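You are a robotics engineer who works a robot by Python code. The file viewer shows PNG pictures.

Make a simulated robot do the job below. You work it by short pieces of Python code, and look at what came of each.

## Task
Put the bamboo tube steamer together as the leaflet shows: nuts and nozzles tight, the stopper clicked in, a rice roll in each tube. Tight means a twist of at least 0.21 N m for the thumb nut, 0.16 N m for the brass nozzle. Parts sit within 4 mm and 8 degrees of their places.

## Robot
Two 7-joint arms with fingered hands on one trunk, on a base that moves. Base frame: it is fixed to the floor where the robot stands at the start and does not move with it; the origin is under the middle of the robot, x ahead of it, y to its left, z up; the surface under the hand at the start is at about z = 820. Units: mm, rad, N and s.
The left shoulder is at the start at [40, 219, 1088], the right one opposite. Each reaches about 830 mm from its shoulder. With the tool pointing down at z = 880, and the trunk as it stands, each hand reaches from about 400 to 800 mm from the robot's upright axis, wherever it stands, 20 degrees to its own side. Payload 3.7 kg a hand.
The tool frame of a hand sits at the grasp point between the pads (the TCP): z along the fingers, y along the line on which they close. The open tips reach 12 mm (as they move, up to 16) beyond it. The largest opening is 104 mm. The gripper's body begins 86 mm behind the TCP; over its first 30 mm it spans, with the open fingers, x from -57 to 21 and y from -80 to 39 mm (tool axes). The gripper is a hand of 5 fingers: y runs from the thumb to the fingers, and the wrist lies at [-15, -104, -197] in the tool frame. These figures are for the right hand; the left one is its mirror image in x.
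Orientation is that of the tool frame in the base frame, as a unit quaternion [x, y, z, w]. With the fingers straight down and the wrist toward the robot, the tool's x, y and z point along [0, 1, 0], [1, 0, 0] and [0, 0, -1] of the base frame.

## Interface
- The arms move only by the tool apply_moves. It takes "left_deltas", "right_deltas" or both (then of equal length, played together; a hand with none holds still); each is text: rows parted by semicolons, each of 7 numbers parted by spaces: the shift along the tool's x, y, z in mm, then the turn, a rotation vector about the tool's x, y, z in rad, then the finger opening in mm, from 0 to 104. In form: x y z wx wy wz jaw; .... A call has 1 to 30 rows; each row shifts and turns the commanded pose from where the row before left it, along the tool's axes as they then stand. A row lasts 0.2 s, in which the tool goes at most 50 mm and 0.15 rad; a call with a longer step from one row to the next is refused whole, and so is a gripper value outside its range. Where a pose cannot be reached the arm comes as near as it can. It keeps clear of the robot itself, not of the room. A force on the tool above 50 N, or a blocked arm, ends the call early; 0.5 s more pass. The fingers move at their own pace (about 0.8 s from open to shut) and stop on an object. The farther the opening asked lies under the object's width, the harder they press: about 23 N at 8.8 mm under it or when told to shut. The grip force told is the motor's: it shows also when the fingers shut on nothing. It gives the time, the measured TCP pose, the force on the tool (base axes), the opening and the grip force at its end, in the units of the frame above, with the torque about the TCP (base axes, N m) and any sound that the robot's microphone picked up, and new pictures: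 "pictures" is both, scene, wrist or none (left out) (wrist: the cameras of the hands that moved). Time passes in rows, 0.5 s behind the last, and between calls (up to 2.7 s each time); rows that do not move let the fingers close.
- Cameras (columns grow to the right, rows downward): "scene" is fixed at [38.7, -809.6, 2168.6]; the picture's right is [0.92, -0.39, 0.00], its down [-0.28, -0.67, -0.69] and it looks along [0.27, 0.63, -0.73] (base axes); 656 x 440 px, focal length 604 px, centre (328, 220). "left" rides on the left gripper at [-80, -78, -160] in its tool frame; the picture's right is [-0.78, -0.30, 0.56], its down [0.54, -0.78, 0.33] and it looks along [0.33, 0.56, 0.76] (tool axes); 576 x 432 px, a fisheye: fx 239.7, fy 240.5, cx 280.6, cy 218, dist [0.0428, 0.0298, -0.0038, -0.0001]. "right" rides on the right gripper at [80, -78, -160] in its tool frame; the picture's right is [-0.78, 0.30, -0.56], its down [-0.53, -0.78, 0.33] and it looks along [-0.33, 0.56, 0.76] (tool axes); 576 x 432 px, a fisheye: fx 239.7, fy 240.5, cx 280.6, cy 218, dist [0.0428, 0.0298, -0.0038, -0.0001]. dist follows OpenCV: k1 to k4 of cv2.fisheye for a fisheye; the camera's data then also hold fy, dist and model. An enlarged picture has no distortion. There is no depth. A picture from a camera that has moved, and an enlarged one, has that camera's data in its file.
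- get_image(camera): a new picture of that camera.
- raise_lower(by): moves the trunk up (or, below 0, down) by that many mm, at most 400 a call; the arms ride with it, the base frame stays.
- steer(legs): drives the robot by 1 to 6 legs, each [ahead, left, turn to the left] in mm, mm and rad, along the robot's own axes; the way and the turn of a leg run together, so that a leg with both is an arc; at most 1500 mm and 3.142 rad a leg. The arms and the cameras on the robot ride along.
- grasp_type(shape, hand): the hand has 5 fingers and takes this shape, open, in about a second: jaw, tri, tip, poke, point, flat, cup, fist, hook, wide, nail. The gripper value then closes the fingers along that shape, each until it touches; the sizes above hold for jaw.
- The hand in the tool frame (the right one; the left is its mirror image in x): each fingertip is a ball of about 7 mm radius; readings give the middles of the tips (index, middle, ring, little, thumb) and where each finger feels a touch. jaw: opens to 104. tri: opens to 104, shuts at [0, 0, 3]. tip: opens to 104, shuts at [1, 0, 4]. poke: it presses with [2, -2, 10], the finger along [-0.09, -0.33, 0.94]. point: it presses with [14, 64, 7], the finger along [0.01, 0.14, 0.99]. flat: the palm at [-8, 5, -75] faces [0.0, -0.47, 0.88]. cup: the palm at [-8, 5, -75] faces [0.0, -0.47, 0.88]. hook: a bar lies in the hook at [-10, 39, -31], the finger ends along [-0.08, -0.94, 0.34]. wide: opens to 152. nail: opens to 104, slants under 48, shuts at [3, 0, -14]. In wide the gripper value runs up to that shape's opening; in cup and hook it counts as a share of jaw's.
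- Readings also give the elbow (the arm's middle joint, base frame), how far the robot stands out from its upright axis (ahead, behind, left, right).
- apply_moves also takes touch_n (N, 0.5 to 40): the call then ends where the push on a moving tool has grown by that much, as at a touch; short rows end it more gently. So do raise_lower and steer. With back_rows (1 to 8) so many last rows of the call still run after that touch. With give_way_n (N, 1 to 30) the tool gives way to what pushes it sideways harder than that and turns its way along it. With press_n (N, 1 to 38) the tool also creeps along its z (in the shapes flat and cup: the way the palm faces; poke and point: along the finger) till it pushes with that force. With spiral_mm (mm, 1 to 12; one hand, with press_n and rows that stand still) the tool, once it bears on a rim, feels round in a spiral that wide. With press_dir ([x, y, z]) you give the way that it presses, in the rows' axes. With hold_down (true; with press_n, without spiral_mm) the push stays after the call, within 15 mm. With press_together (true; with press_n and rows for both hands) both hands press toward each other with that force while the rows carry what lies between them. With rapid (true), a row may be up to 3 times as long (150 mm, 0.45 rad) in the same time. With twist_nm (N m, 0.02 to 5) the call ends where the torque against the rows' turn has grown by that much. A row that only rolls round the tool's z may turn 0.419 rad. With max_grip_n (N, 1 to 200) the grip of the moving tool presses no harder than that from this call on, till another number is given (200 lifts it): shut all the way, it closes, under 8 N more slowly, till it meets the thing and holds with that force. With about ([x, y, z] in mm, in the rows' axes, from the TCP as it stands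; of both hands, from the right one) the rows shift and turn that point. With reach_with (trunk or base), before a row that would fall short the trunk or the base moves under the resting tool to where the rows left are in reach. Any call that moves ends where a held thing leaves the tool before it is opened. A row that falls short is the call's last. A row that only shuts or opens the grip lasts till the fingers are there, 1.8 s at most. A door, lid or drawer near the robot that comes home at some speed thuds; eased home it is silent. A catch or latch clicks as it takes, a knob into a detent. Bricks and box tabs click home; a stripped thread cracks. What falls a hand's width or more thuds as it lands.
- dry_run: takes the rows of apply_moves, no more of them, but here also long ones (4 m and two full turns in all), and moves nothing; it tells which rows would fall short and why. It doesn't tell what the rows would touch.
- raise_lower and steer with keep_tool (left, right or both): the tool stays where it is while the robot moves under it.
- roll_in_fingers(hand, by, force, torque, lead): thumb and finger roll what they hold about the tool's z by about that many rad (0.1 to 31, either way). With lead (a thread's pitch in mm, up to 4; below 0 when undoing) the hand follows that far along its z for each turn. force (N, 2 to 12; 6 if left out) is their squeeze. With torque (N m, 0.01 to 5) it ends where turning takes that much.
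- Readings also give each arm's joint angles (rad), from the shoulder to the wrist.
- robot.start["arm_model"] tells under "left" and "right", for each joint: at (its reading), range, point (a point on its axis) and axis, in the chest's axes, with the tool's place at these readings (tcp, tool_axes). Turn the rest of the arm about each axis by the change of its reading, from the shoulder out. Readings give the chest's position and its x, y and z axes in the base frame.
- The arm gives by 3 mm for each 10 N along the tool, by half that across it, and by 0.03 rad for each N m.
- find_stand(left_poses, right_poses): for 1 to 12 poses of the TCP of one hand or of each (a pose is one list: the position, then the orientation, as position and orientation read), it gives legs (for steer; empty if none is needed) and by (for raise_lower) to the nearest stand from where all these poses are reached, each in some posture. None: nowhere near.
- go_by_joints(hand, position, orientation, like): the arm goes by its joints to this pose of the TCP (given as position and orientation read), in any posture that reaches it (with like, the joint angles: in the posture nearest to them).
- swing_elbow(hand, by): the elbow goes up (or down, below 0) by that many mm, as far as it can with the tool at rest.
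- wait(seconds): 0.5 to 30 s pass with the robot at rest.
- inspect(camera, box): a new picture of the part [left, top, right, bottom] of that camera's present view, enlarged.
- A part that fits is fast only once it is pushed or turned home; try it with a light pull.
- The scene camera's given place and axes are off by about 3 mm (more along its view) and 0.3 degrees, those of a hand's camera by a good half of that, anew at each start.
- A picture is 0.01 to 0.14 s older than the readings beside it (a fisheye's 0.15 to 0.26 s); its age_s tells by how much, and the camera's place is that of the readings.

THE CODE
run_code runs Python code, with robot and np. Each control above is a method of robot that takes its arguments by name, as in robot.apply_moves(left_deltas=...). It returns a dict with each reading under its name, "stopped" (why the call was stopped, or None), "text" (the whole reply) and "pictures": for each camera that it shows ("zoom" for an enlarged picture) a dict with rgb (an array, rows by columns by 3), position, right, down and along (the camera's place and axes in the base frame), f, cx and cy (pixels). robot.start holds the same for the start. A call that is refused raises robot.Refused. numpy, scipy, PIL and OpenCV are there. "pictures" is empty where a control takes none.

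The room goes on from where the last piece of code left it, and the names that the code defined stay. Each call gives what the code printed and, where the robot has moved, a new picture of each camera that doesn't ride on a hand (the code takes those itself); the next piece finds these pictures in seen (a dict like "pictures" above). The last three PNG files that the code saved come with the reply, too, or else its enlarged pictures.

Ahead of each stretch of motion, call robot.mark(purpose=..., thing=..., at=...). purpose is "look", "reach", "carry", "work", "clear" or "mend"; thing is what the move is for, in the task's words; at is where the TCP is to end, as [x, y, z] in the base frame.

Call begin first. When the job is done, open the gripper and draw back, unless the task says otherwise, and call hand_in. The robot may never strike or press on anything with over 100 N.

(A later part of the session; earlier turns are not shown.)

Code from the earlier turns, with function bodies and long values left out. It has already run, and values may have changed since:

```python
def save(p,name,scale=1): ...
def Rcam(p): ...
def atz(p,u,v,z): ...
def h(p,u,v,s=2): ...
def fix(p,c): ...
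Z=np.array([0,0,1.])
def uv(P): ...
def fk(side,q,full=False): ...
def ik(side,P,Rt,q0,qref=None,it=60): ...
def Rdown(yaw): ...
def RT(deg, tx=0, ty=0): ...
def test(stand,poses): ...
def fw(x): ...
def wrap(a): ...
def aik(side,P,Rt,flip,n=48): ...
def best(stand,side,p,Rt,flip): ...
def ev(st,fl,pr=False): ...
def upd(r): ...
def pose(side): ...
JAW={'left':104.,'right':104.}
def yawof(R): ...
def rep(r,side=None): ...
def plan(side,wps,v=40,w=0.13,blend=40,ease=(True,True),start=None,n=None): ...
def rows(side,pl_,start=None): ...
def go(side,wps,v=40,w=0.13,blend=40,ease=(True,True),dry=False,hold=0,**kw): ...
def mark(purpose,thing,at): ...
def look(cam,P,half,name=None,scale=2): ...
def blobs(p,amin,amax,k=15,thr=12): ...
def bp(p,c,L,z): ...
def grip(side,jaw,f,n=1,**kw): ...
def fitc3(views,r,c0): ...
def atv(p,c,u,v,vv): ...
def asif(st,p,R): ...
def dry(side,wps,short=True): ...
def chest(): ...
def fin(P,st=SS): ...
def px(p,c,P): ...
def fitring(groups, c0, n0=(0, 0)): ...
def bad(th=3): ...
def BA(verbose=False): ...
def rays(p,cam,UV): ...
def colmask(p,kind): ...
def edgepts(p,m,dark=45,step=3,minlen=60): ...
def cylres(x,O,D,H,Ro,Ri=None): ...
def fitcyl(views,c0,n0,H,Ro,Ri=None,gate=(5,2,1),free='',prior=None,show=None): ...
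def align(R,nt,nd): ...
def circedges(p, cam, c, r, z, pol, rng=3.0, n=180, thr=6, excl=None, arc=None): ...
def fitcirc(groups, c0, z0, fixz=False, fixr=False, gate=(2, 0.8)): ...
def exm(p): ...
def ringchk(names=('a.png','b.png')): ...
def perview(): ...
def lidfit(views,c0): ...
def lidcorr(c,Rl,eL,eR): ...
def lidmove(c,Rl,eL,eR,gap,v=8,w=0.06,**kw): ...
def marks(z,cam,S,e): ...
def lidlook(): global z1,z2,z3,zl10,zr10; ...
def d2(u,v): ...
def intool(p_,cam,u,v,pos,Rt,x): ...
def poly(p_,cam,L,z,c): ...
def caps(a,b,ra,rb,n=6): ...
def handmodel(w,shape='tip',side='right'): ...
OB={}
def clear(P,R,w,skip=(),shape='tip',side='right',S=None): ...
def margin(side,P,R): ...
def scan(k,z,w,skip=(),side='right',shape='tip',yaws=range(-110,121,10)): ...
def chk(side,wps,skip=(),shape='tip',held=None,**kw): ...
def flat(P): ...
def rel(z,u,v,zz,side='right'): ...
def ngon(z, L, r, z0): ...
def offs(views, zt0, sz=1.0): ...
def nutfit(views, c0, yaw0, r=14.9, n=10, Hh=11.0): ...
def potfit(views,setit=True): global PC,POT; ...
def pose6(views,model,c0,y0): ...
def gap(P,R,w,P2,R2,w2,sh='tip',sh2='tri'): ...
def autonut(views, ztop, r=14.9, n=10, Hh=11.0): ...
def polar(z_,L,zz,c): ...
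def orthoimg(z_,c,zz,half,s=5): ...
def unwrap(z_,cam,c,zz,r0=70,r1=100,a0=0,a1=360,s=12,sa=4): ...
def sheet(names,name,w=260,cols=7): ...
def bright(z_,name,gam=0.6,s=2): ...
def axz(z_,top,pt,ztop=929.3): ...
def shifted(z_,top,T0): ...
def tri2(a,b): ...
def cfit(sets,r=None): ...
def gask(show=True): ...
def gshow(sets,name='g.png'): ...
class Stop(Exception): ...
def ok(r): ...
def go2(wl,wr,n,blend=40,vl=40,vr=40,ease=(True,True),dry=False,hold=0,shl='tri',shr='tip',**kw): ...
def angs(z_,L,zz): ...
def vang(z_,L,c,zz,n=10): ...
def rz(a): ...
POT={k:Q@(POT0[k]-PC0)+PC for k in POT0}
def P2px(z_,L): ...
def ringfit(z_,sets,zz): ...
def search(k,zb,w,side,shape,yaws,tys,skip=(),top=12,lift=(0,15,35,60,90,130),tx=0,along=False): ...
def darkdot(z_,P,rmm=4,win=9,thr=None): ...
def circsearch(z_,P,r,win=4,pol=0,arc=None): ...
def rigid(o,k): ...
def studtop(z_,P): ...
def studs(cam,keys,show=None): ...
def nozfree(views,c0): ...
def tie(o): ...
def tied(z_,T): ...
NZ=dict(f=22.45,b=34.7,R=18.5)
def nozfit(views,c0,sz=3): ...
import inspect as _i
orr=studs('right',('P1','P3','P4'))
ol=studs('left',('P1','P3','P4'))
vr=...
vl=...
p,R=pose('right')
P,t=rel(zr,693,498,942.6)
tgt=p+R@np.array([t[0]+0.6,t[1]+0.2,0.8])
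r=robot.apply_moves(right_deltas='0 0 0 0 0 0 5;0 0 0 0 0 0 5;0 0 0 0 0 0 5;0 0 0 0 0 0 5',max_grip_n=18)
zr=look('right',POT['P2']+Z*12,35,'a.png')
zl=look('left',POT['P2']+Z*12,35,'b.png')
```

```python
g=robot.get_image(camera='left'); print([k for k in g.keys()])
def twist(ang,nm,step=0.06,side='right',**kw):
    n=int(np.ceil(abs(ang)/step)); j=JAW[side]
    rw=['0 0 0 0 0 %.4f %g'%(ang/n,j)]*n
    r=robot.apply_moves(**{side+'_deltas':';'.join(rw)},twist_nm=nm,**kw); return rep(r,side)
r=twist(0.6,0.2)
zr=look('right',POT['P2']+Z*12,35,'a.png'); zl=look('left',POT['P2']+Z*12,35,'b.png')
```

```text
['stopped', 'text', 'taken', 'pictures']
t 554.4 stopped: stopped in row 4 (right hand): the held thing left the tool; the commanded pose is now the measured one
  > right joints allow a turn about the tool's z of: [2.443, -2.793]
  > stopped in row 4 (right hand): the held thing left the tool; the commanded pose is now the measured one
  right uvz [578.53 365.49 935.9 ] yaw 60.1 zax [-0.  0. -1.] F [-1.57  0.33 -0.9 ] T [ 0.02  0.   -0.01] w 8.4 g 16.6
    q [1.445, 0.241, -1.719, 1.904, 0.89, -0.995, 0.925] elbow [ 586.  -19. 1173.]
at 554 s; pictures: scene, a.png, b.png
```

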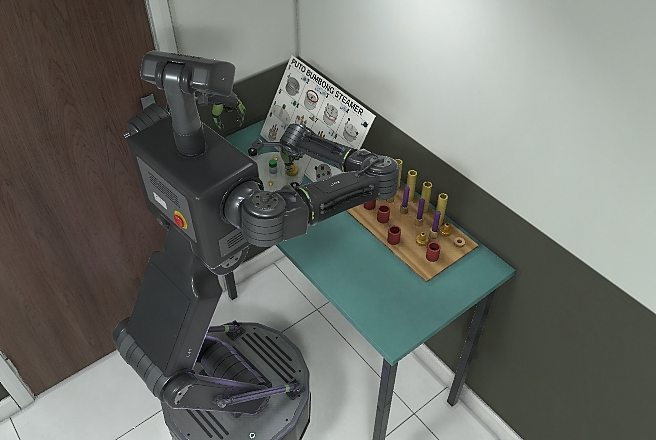

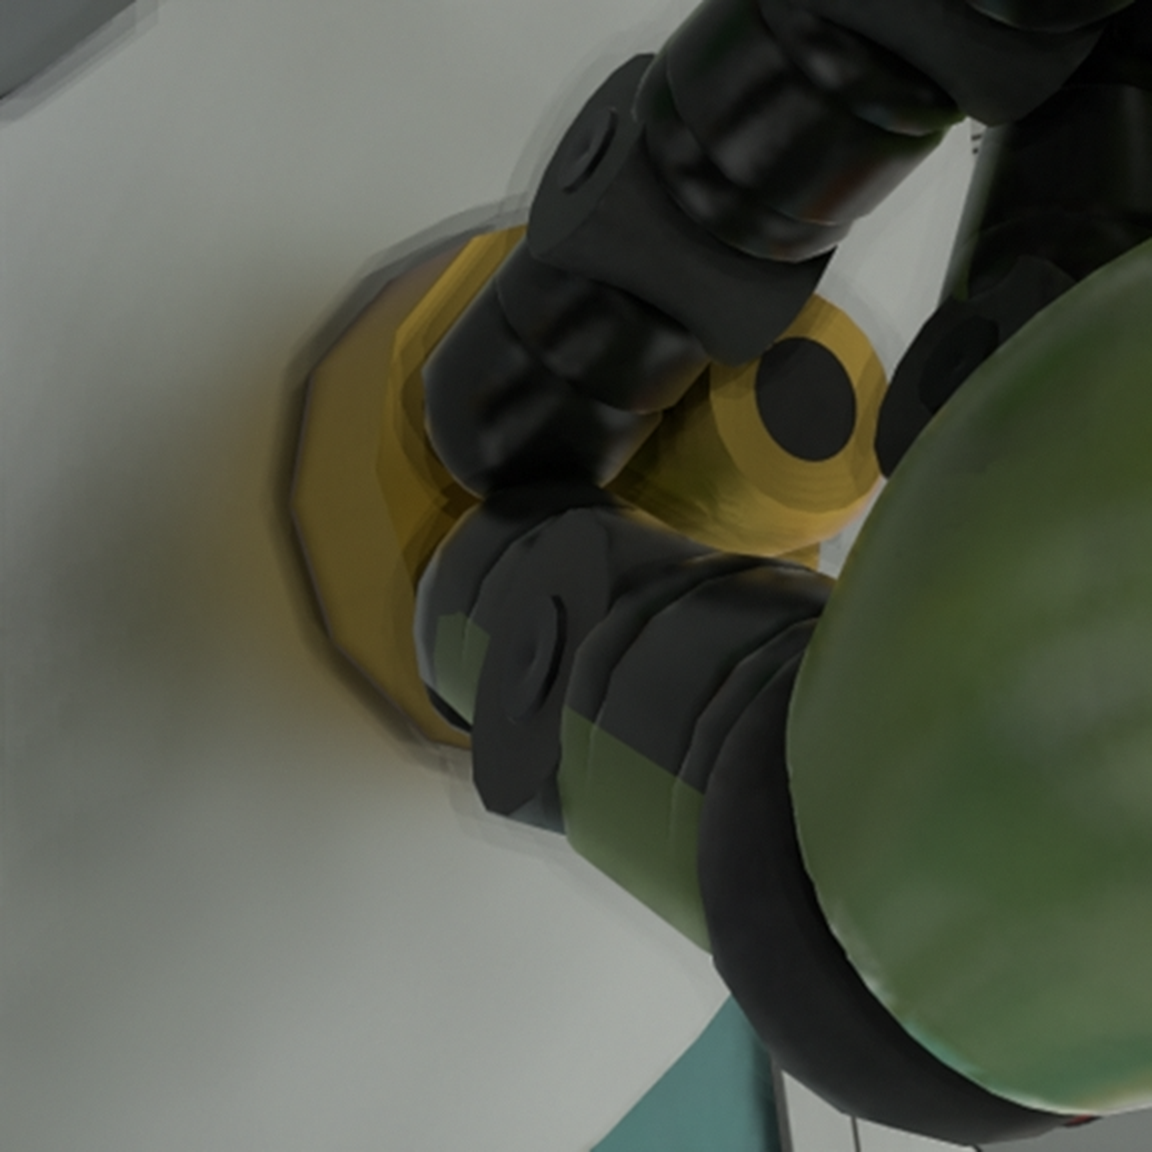

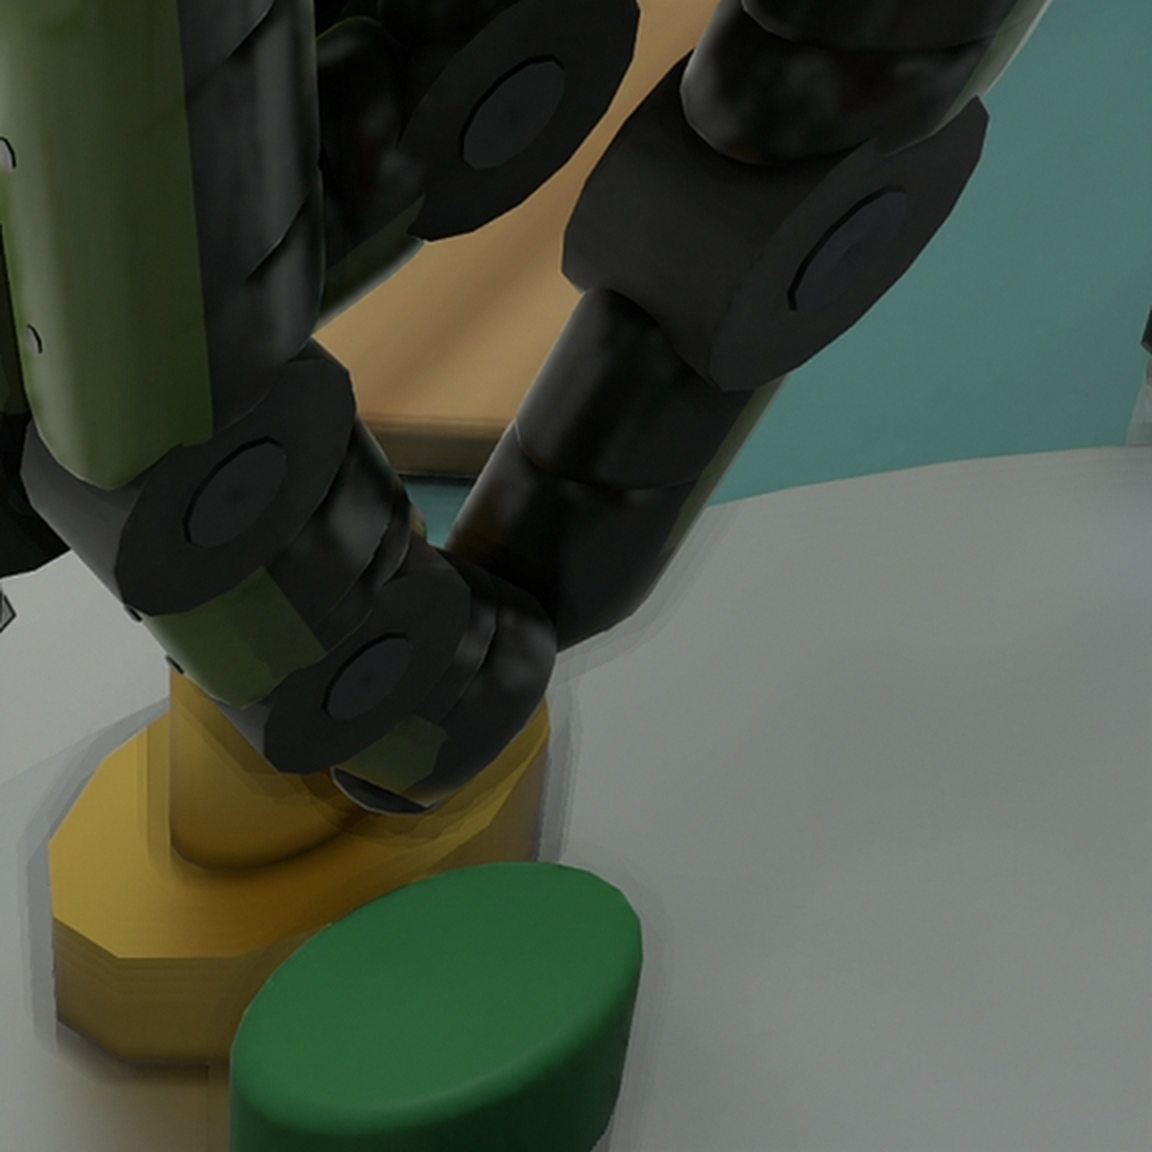

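```python
g=robot.get_image(camera='left')['pictures']['left']; save(g,'a.png') if False else None
a=look('left',POT['NK'],110,'a.png'); b_=look('right',POT['NK'],100,'b.png'); c=look('scene',POT['NK'],130,'c.png')
```

```text
at 554 s; pictures: a.png, b.png, c.png
```

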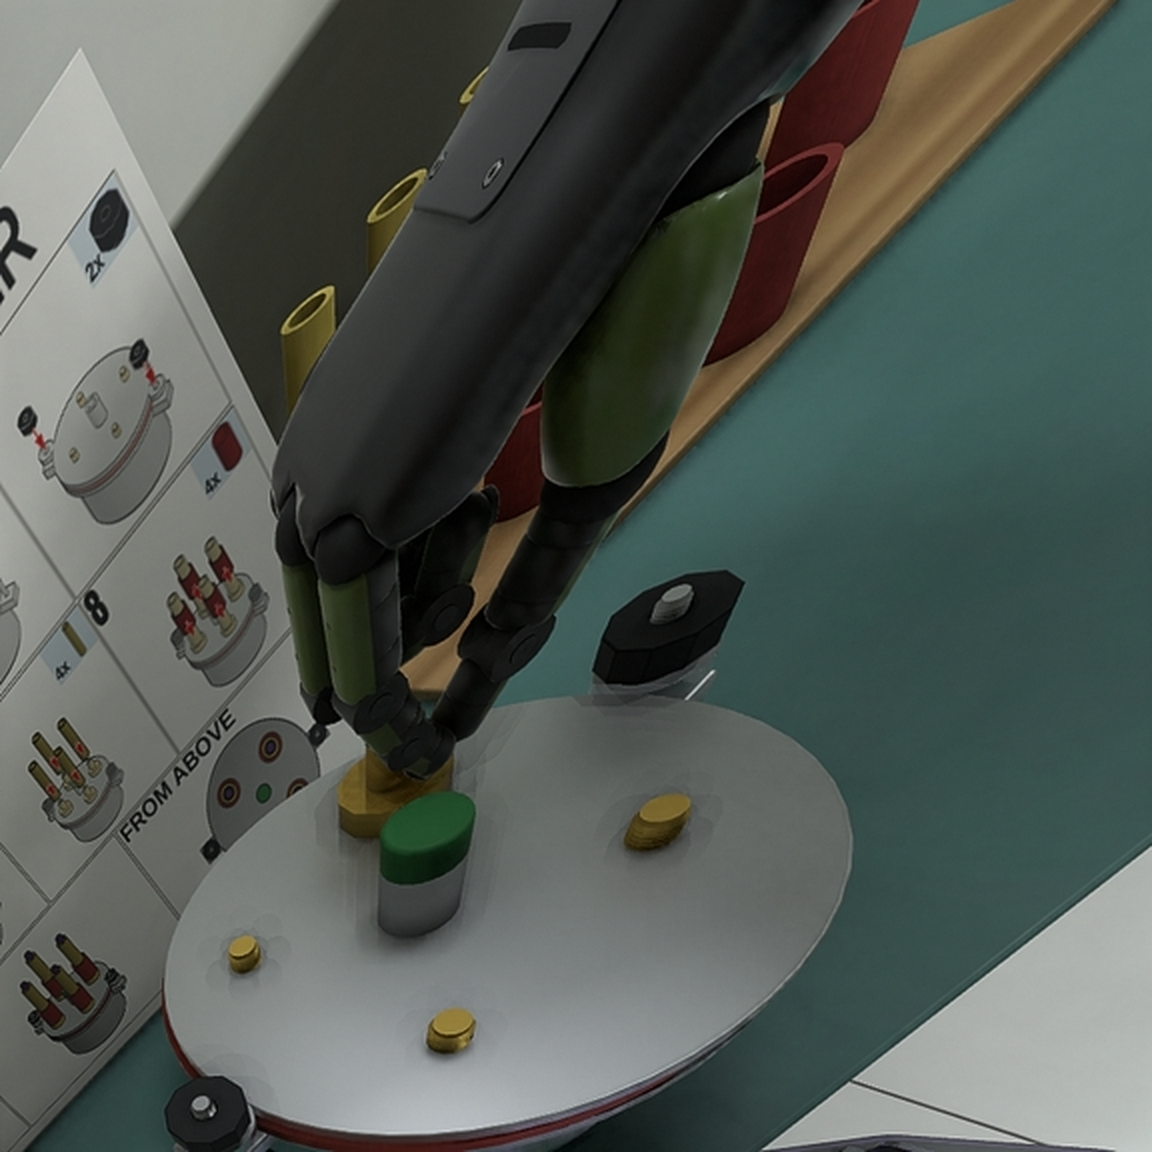

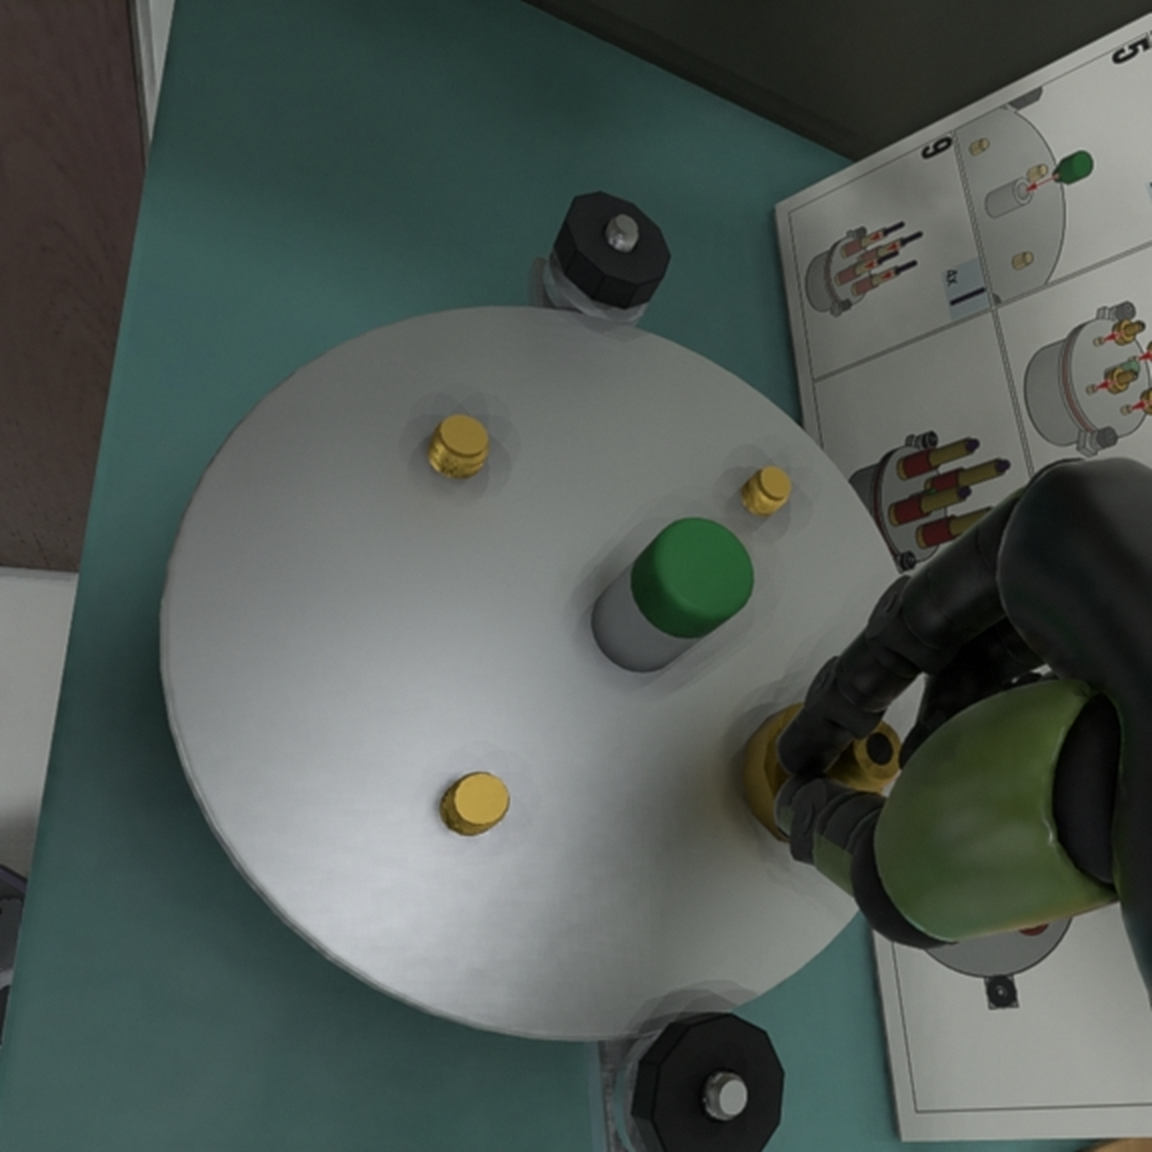

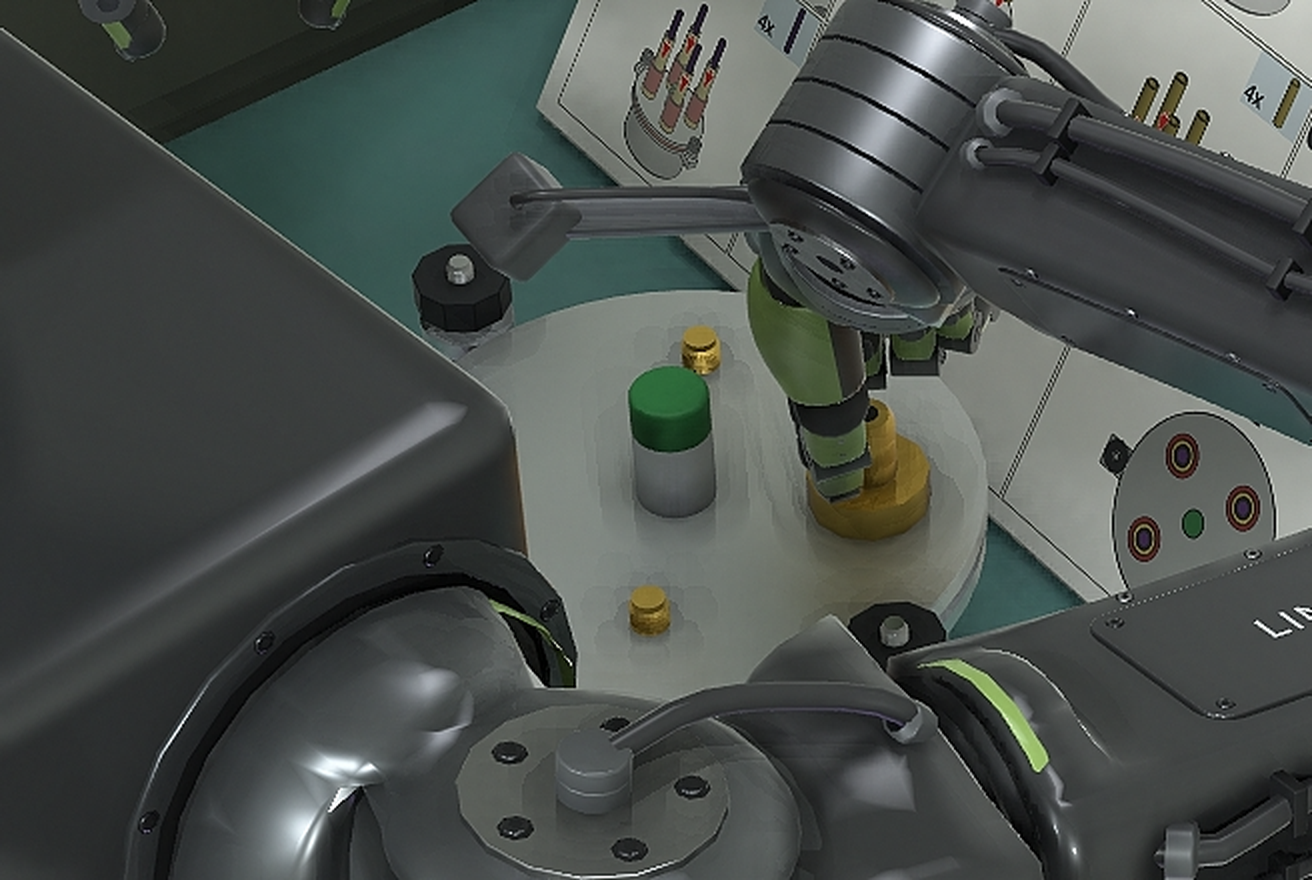

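```python
POT0=dict(POT)
def movepot(o):
    global POT
    Q,t=tie(o); th=np.degrees(np.arctan2(Q[1,0],Q[0,0]))
    for k in POT: POT[k]=Q.T@(POT[k]-t)
    print('pot turned %.2f'%-th,{k:uv(v_).round(1) for k,v_ in POT.items()})
def setob(done=()):
    c=np.mean([POT[k] for k in('P1','P2','P3','P4')],0); w=lambda P,z:np.r_[P[:2],z]
    OB['pot']=[(w(c,908),93)]; OB['stop']=[(w(POT['NK'],947.5),12.5)]; OB['nutL']=[(w(POT['sL'],929.3),15)]; OB['nutR']=[(w(POT['sR'],929.3),15)]
    for k in('P1','P2','P3','P4'):
        s=STATE[k]; P=POT[k]
        OB[k]={'stud':[(w(P,919),6)],'noz':[(w(P,920.2),18.5),(w(P,942.6),8.3)],'tube':[(w(P,920.2),18.5),(w(P,1032),13.5)],'sleeve':[(w(P,967),18.5),(w(P,1032),13.5)],'roll':[(w(P,967),18.5),(w(P,1032),13.5),(w(P,1044),7.5)]}[s]
STATE={'P1':'stud','P2':'noz','P3':'stud','P4':'stud'}
o={k:atz(fix(a,'left'),*h(a,*px)[1:],918.6) for k,px in (('P1',(244,947)),('P4',(453,1022)),('P3',(666,809)))}
movepot(o)
ol=studs('left',('P1','P3','P4')); movepot(ol); setob()
orr=studs('right',('P1','P3','P4'))
for k in('P1','P2','P3','P4'): STATE[k]='noz'
setob()
for k in('P2','P3','P4','P1'):
    P=np.r_[POT[k][:2],919.0]
    for sh in('tip','tri'):
        OBk=OB[k]; OB[k]=[OBk[1]]
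        o=[]
        for y in range(-30,91,10):
            c1=clear(P,RT(y),37,('pot',),sh); c2=clear(P,RT(y),46,('pot',),sh); c=min(c1,c2)
            o.append('%d:%.0f%s(%.2f)'%(y,c[0],c[1],margin('right',P,RT(y))))
        OB[k]=OBk
        print(k,sh,' '.join(o))
STATE.update(P1='stud',P3='stud',P4='stud'); setob()
```

```text
pot turned 5.41 {'P1': array([590.6, 451.4, 918.6]), 'P2': array([594.8, 369. , 918.6]), 'P3': array([512.8, 365. , 918.6]), 'P4': array([508.7, 447.3, 918.6]), 'NK': array([551.6, 408.6, 934.4]), 'sL': array([546.2, 516.3, 929.3]), 'sR': array([557.3, 304.9, 929.2])}
   left P1 [591.42 451.4  918.62] d [0.87 0.05 0.  ] r 4.75 e 0.03
   left P3 [513.23 364.79 918.6 ] d [ 0.41 -0.19  0.  ] r 4.82 e 0.04
   left P4 [508.9  447.23 918.6 ] d [ 0.24 -0.1   0.  ] r 4.81 e 0.03
pot turned 0.01 {'P1': array([591.1, 451.3, 918.6]), 'P2': array([595.3, 369. , 918.6]), 'P3': array([513.3, 364.9, 918.6]), 'P4': array([509.2, 447.2, 918.6]), 'NK': array([552.1, 408.5, 934.4]), 'sL': array([546.7, 516.2, 929.3]), 'sR': array([557.8, 304.8, 929.2])}
   right P1 [587.35 452.5  918.62] d [-3.7   1.22  0.  ] r 4.73 e 0.04
   right P3 [509.75 365.81 918.6 ] d [-3.58  0.91  0.  ] r 4.80 e 0.02
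   right P4 [505.25 448.04 918.6 ] d [-3.92  0.79  0.  ] r 4.79 e 0.03
P2 tip -30:1stop(0.16) -20:1P2(0.20) -10:1P2(0.27) 0:1P2(0.32) 10:1P2(0.40) 20:1P2(0.46) 30:1P2(0.52) 40:1P2(0.57) 50:1P2(0.61) 60:1P2(0.64) 70:1P2(0.66) 80:1P2(0.66) 90:1P2(0.66)
P2 tri -30:1stop(0.16) -20:5stop(0.20) -10:10P2(0.27) 0:10P2(0.32) 10:10P2(0.40) 20:10P2(0.46) 30:10P2(0.52) 40:10P2(0.57) 50:10P2(0.61) 60:10P2(0.64) 70:10P2(0.66) 80:10P2(0.66) 90:10P2(0.66)
P3 tip -30:1P3(0.06) -20:1P3(0.11) -10:1P3(0.17) 0:1P3(0.21) 10:1P3(0.28) 20:1P3(0.34) 30:1stop(0.43) 40:-1stop(0.45) 50:-0stop(0.45) 60:1P3(0.46) 70:1P3(0.48) 80:1P3(0.52) 90:1P3(0.58)
P3 tri -30:10P3(0.06) -20:10P3(0.11) -10:10P3(0.17) 0:10P3(0.21) 10:6stop(0.28) 20:1stop(0.34) 30:-2stop(0.43) 40:-2stop(0.45) 50:0stop(0.45) 60:-2stop(0.46) 70:-1stop(0.48) 80:3stop(0.52) 90:4stop(0.58)
P4 tip -30:1P4(-0.13) -20:1P4(-0.08) -10:1P4(-0.02) 0:1P4(0.03) 10:1P4(0.09) 20:1P4(0.15) 30:1P4(0.21) 40:1P4(0.26) 50:1P4(0.31) 60:1P4(0.35) 70:1P4(0.38) 80:1P4(0.40) 90:1P4(0.40)
P4 tri -30:-3stop(-0.13) -20:-1stop(-0.08) -10:3stop(-0.02) 0:4stop(0.03) 10:4stop(0.09) 20:6stop(0.15) 30:7stop(0.21) 40:6stop(0.26) 50:7stop(0.31) 60:8stop(0.35) 70:10P4(0.38) 80:10P4(0.40) 90:10P4(0.40)
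P1 tip -30:1P1(-0.10) -20:1P1(-0.03) -10:1P1(0.03) 0:1P1(0.09) 10:1P1(0.15) 20:1P1(0.21) 30:1P1(0.26) 40:-1stop(0.31) 50:-2stop(0.35) 60:0stop(0.38) 70:1P1(0.40) 80:1P1(0.40) 90:1P1(0.40)
P1 tri -30:8stop(-0.10) -20:10P1(-0.03) -10:10P1(0.03) 0:10P1(0.09) 10:10P1(0.15) 20:8stop(0.21) 30:3stop(0.26) 40:-1stop(0.31) 50:-2stop(0.35) 60:0stop(0.38) 70:4stop(0.40) 80:10P1(0.40) 90:10P1(0.40)
at 554 s; pictures: 712_zoom.png, 714_zoom.png, 716_zoom.png
```

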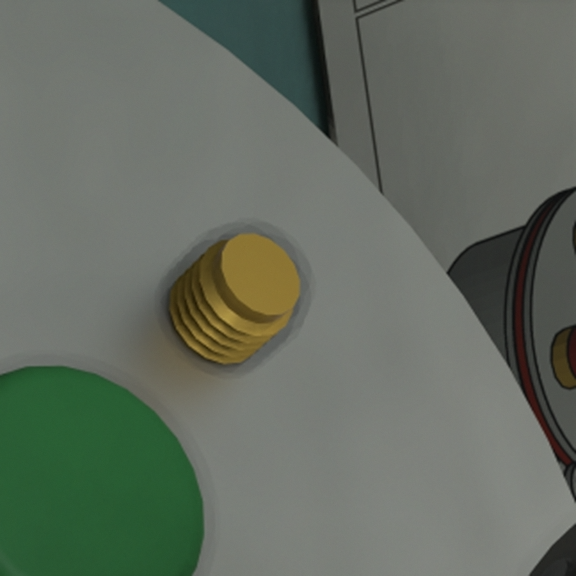

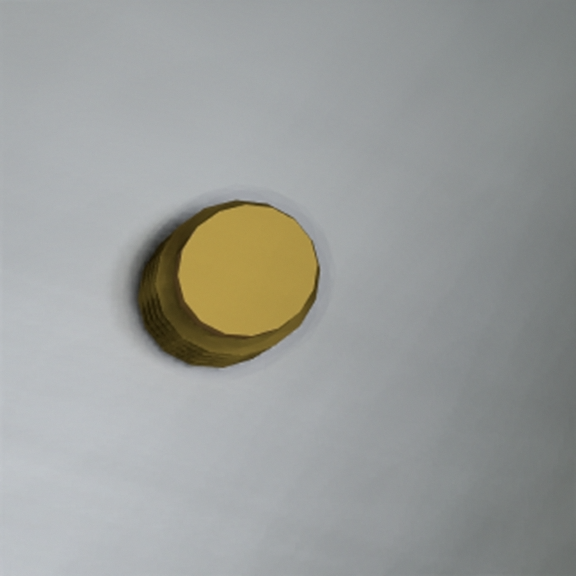

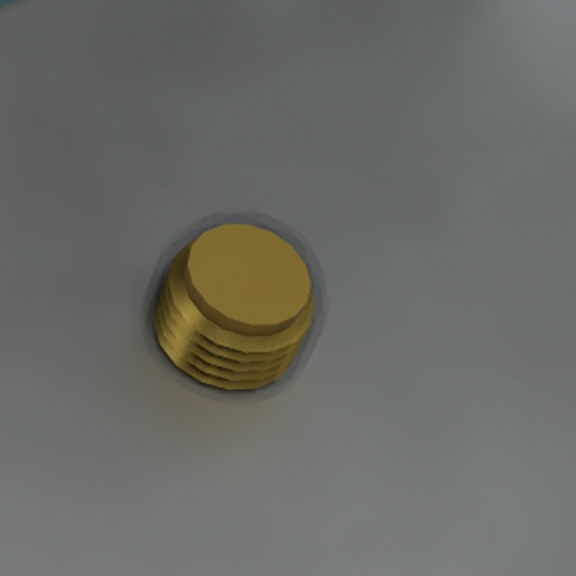

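```python
p,R=pose('right'); JAW['right']=5
off=np.mean([orr[k]-POT[k] for k in orr],0); C=POT['P2']+off
hov=np.r_[C[:2],960]
mark('mend','brass nozzle',np.r_[C[:2],919.5])
r=ok(go('right',[(p+Z*12,R,20),(hov,RT(80),40)],v=14,w=0.12,blend=8))
r=robot.grasp_type(shape='tri',hand='right'); JAW['right']=104; rep(r,'right')
r=ok(go('right',[(hov-Z*8,RT(80),60),(hov-Z*24,RT(80),50)],v=10,blend=5))
print(r['right_fingertips'])
zr=look('right',POT['P2']+Z*12,45,'a.png'); zl=look('left',POT['P2']+Z*12,45,'b.png')
dd=darkdot(zr,np.r_[C[:2],942.6]); print(dd); rel(zr,*dd,942.6)
```

```text
t 556.2 stopped: None
  > right joints allow a turn about the tool's z of: [2.618, -2.269]
  right uvz [594.85 368.26 957.3 ] yaw 79.9 zax [ 0.01  0.01 -1.  ] F [-0.96 -0.46  0.2 ] T [ 0.01  0.03 -0.02] w 37.9 g 0.0
    q [1.517, 0.267, -1.712, 1.782, 1.279, -0.801, 0.332] elbow [ 587.  -31. 1199.]
t 557.1 stopped: None
  right uvz [594.88 368.35 957.5 ] yaw 79.8 zax [ 0.01  0.01 -1.  ] F [ 0.11 -0.34  0.  ] T [-0.01 -0.02  0.01] w 102.3 g 0.0
    q [1.517, 0.267, -1.712, 1.782, 1.279, -0.803, 0.332] elbow [ 585.  -30. 1199.]
t 558.4 stopped: None
  > right joints allow a turn about the tool's z of: [2.618, -2.094]
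  right uvz [590.07 369.36 936.7 ] yaw 80.1 zax [-0.01 -0.   -1.  ] F [-0.12 -0.07  0.9 ] T [-0.03  0.02  0.01] w 49.5 g 0.0
    q [1.477, 0.25, -1.733, 1.759, 1.251, -0.785, 0.33] elbow [ 583.  -25. 1188.]
[[9.5, 30.9, 4.2], [-9.0, 31.0, 4.1], [-24.7, -7.0, -55.9], [-35.6, -7.9, -62.5], [0.9, -32.1, 3.4]]
[677.17 519.44]
world [596.97 369.43 942.6 ] tool [-6.76  1.23 -5.93]
at 558 s; pictures: scene, a.png, b.png
```

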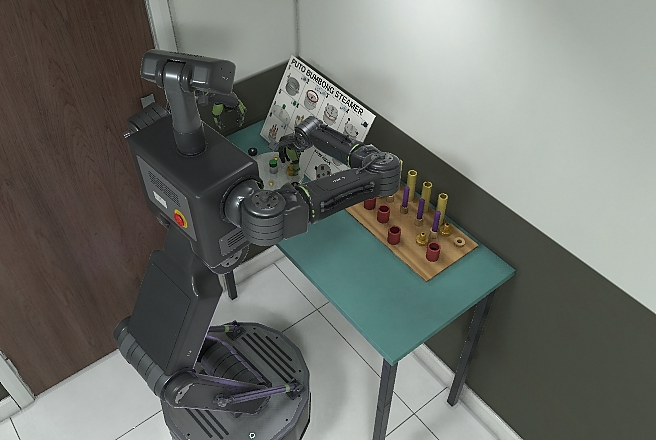

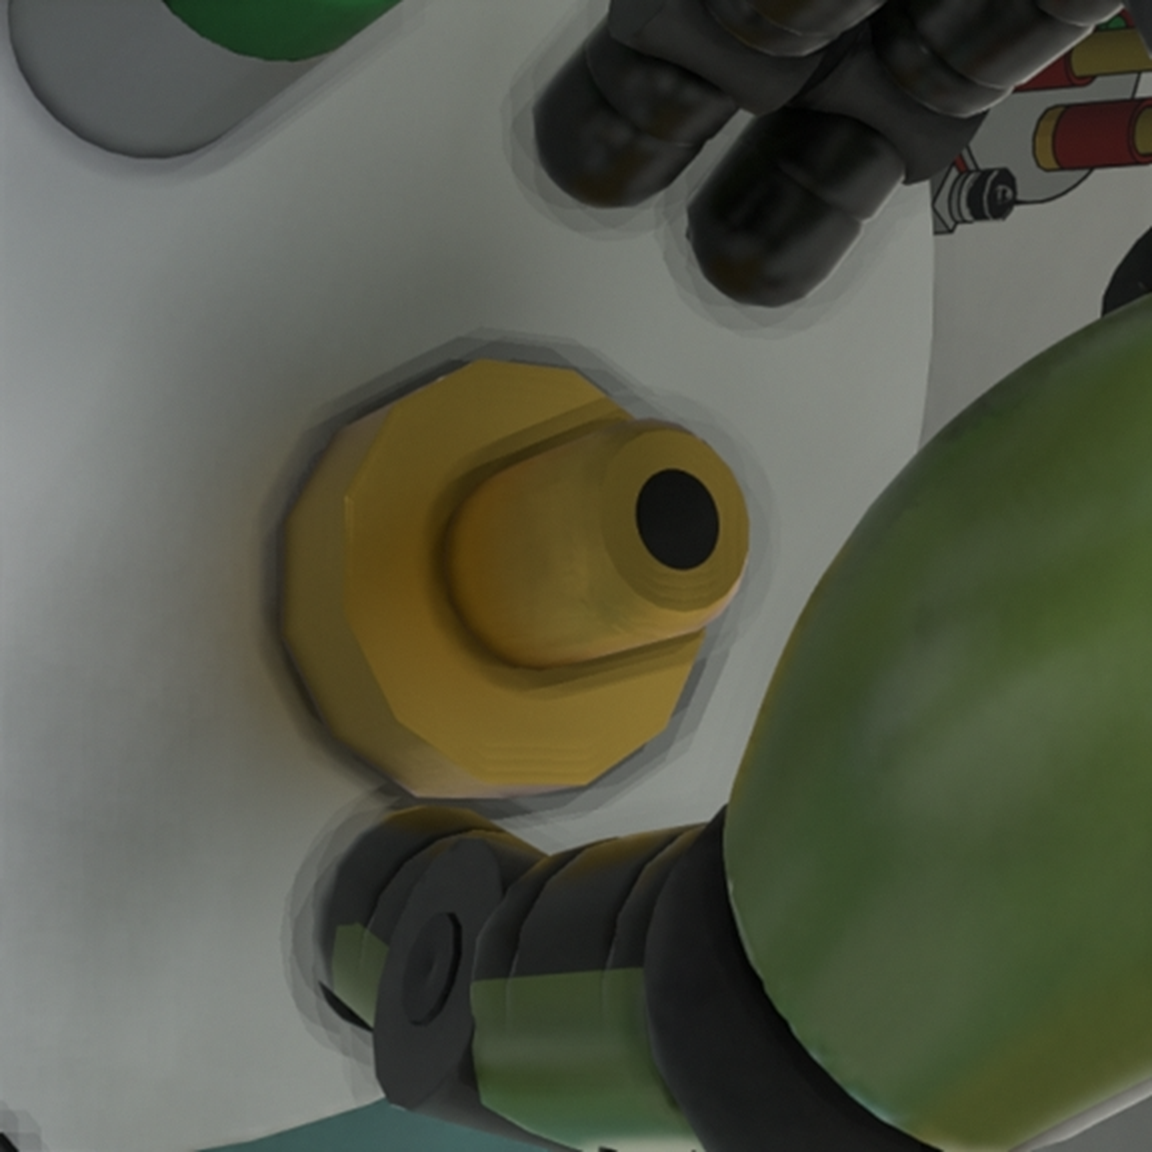

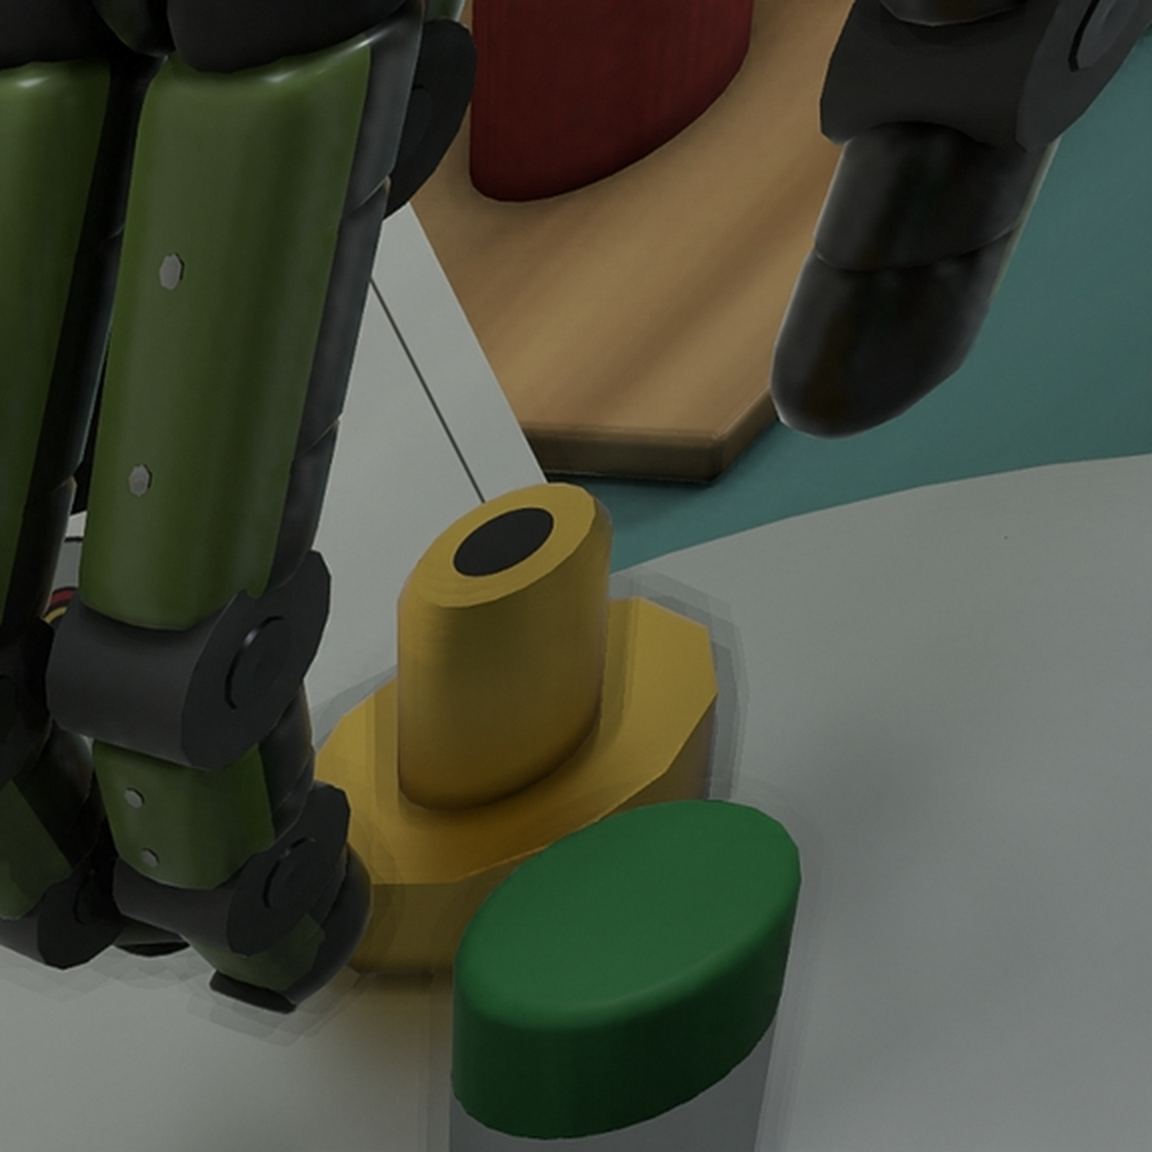

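```python
p,R=pose('right')
tgt=p+R@np.array([-6.2,0.7,0]); R=RT(80)
r=ok(go('right',[(np.r_[tgt[:2],931],R,49),(np.r_[tgt[:2],926],R,49)],v=5,blend=3,ease=(True,False)))
r=go('right',[(np.r_[tgt[:2],914],R,49)],v=1.5,ease=(False,False),touch_n=2.0)
p,R=pose('right')
zr=look('right',POT['P2']+Z*12,45,'a.png'); zl=look('left',POT['P2']+Z*12,45,'b.png')
dd=darkdot(zr,np.r_[p[:2],942.6]); print(dd); 
if dd is not None: rel(zr,*dd,942.6)
```

```text
t 559.7 stopped: None
  > right joints allow a turn about the tool's z of: [2.618, -2.094]
  right uvz [596.67 370.35 928.1 ] yaw 80.1 zax [-0.    0.01 -1.  ] F [0.26 0.55 0.  ] T [0.   0.01 0.01] w 50.0 g 0.0
    q [1.454, 0.253, -1.74, 1.733, 1.244, -0.763, 0.302] elbow [ 585.  -26. 1180.]
t 562.0 stopped: None
  > right joints allow a turn about the tool's z of: [2.618, -2.094]
  right uvz [596.33 371.37 918.9 ] yaw 80.1 zax [ 0.  0. -1.] F [-0.23  1.41  6.8 ] T [-0.14 -0.    0.04] w 50.2 g 0.1
    q [1.436, 0.246, -1.747, 1.724, 1.216, -0.756, 0.307] elbow [ 584.  -23. 1175.]
     right_touch [[9.2, 34.2, 11.8], [-9.1, 31.3, 11.7], None, None, None]
[647.56 504.79]
world [593.83 369.54 942.6 ] tool [  2.05  -2.19 -23.71]
at 562 s; pictures: scene, a.png, b.png
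```

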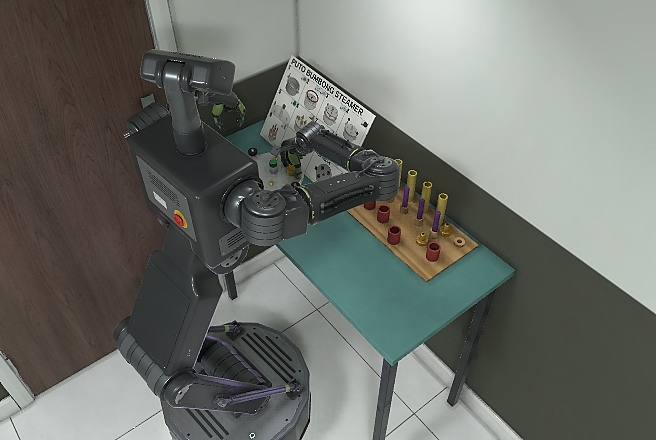

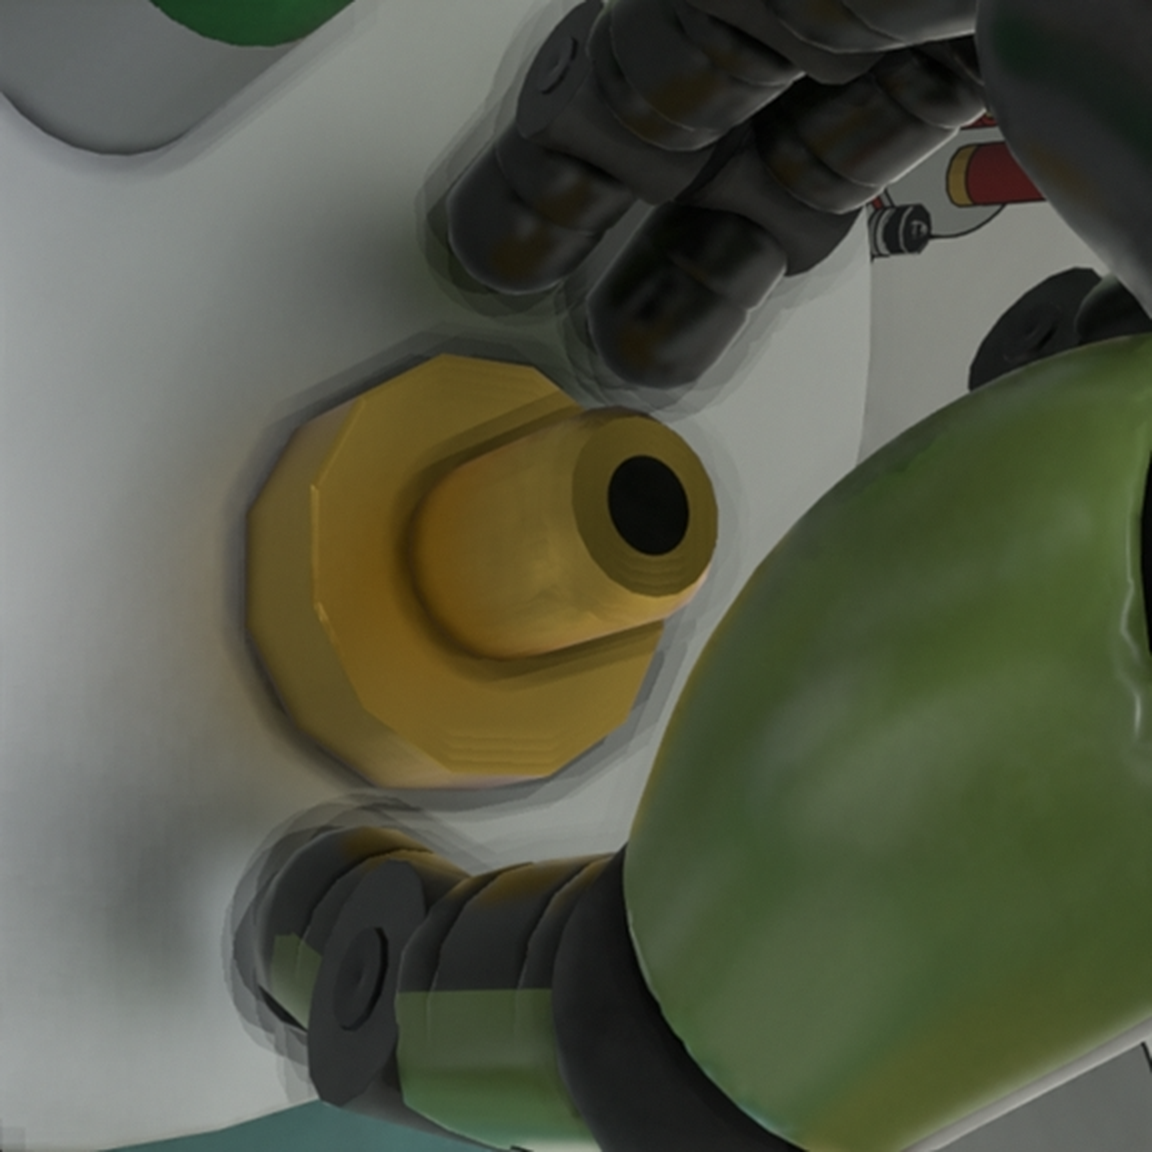

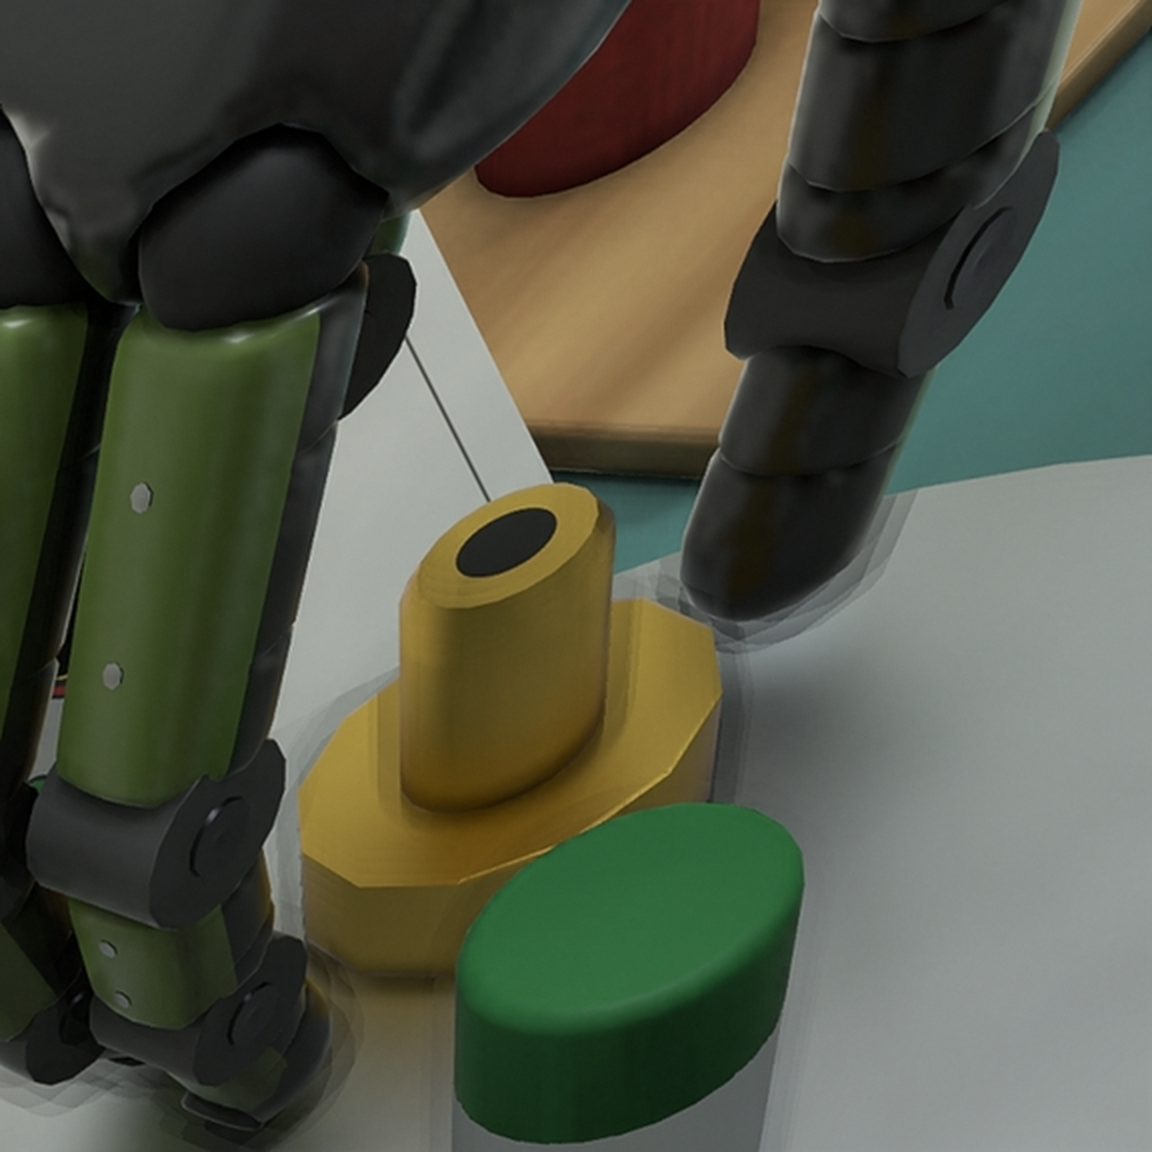

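```python
def step(side,d,n=1,j=None,wz=0,**kw):
    j=JAW[side] if j is None else j; d=np.array(d,float)/n
    r=robot.apply_moves(**{side+'_deltas':';'.join(['%.3f %.3f %.3f 0 0 %.4f %g'%(*d,wz/n,j)]*n)},**kw); JAW[side]=j; return rep(r,side)
r=robot.apply_moves(right_deltas='0 0 -2.4 0 0 0 49;2.2 -1.9 0 0 0 0 44',max_grip_n=13); JAW['right']=44; ok(rep(r,'right'))
r=grip('right',24,13,n=4)
zr=look('right',POT['P2']+Z*12,45,'a.png'); zl=look('left',POT['P2']+Z*12,45,'b.png')
p,R=pose('right'); dd=darkdot(zr,np.r_[p[:2],942.6]); 
if dd is not None: rel(zr,*dd,942.6)
```

```text
t 562.8 stopped: None
  > right joints allow a turn about the tool's z of: [2.618, -2.094]
  right uvz [594.97 367.19 919.9 ] yaw 80.0 zax [ 0. -0. -1.] F [ 2.62 -1.03  3.5 ] T [-0.09  0.06  0.04] w 37.6 g 0.0
    q [1.438, 0.257, -1.749, 1.74, 1.208, -0.761, 0.319] elbow [ 582.  -26. 1174.]
     right_touch [None, None, None, None, [0.2, -15.1, 0.6]]
t 564.1 stopped: None
  > right joints allow a turn about the tool's z of: [2.618, -2.094]
  right uvz [596.3  367.86 918.8 ] yaw 80.0 zax [ 0.01  0.   -1.  ] F [4.66 1.1  4.4 ] T [-0.16  0.11  0.06] w 28.0 g 12.8
    q [1.438, 0.257, -1.747, 1.738, 1.206, -0.759, 0.318] elbow [ 583.  -31. 1174.]
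     right_mean force [2.25, 0.99, 6.23]
     right_touch [[7.6, 17.0, 4.1], [-5.8, 17.7, 10.3], None, None, [-2.3, -16.6, 1.8]]
    tips [[8.0, 18.8, 2.8], [-9.5, 18.7, 2.7], [-24.7, -7.4, -61.4], [-36.2, -8.0, -67.1], [-3.1, -17.7, 2.3]]
world [595.4  369.33 942.6 ] tool [  1.     1.33 -23.8 ]
at 564 s; pictures: scene, a.png, b.png
```

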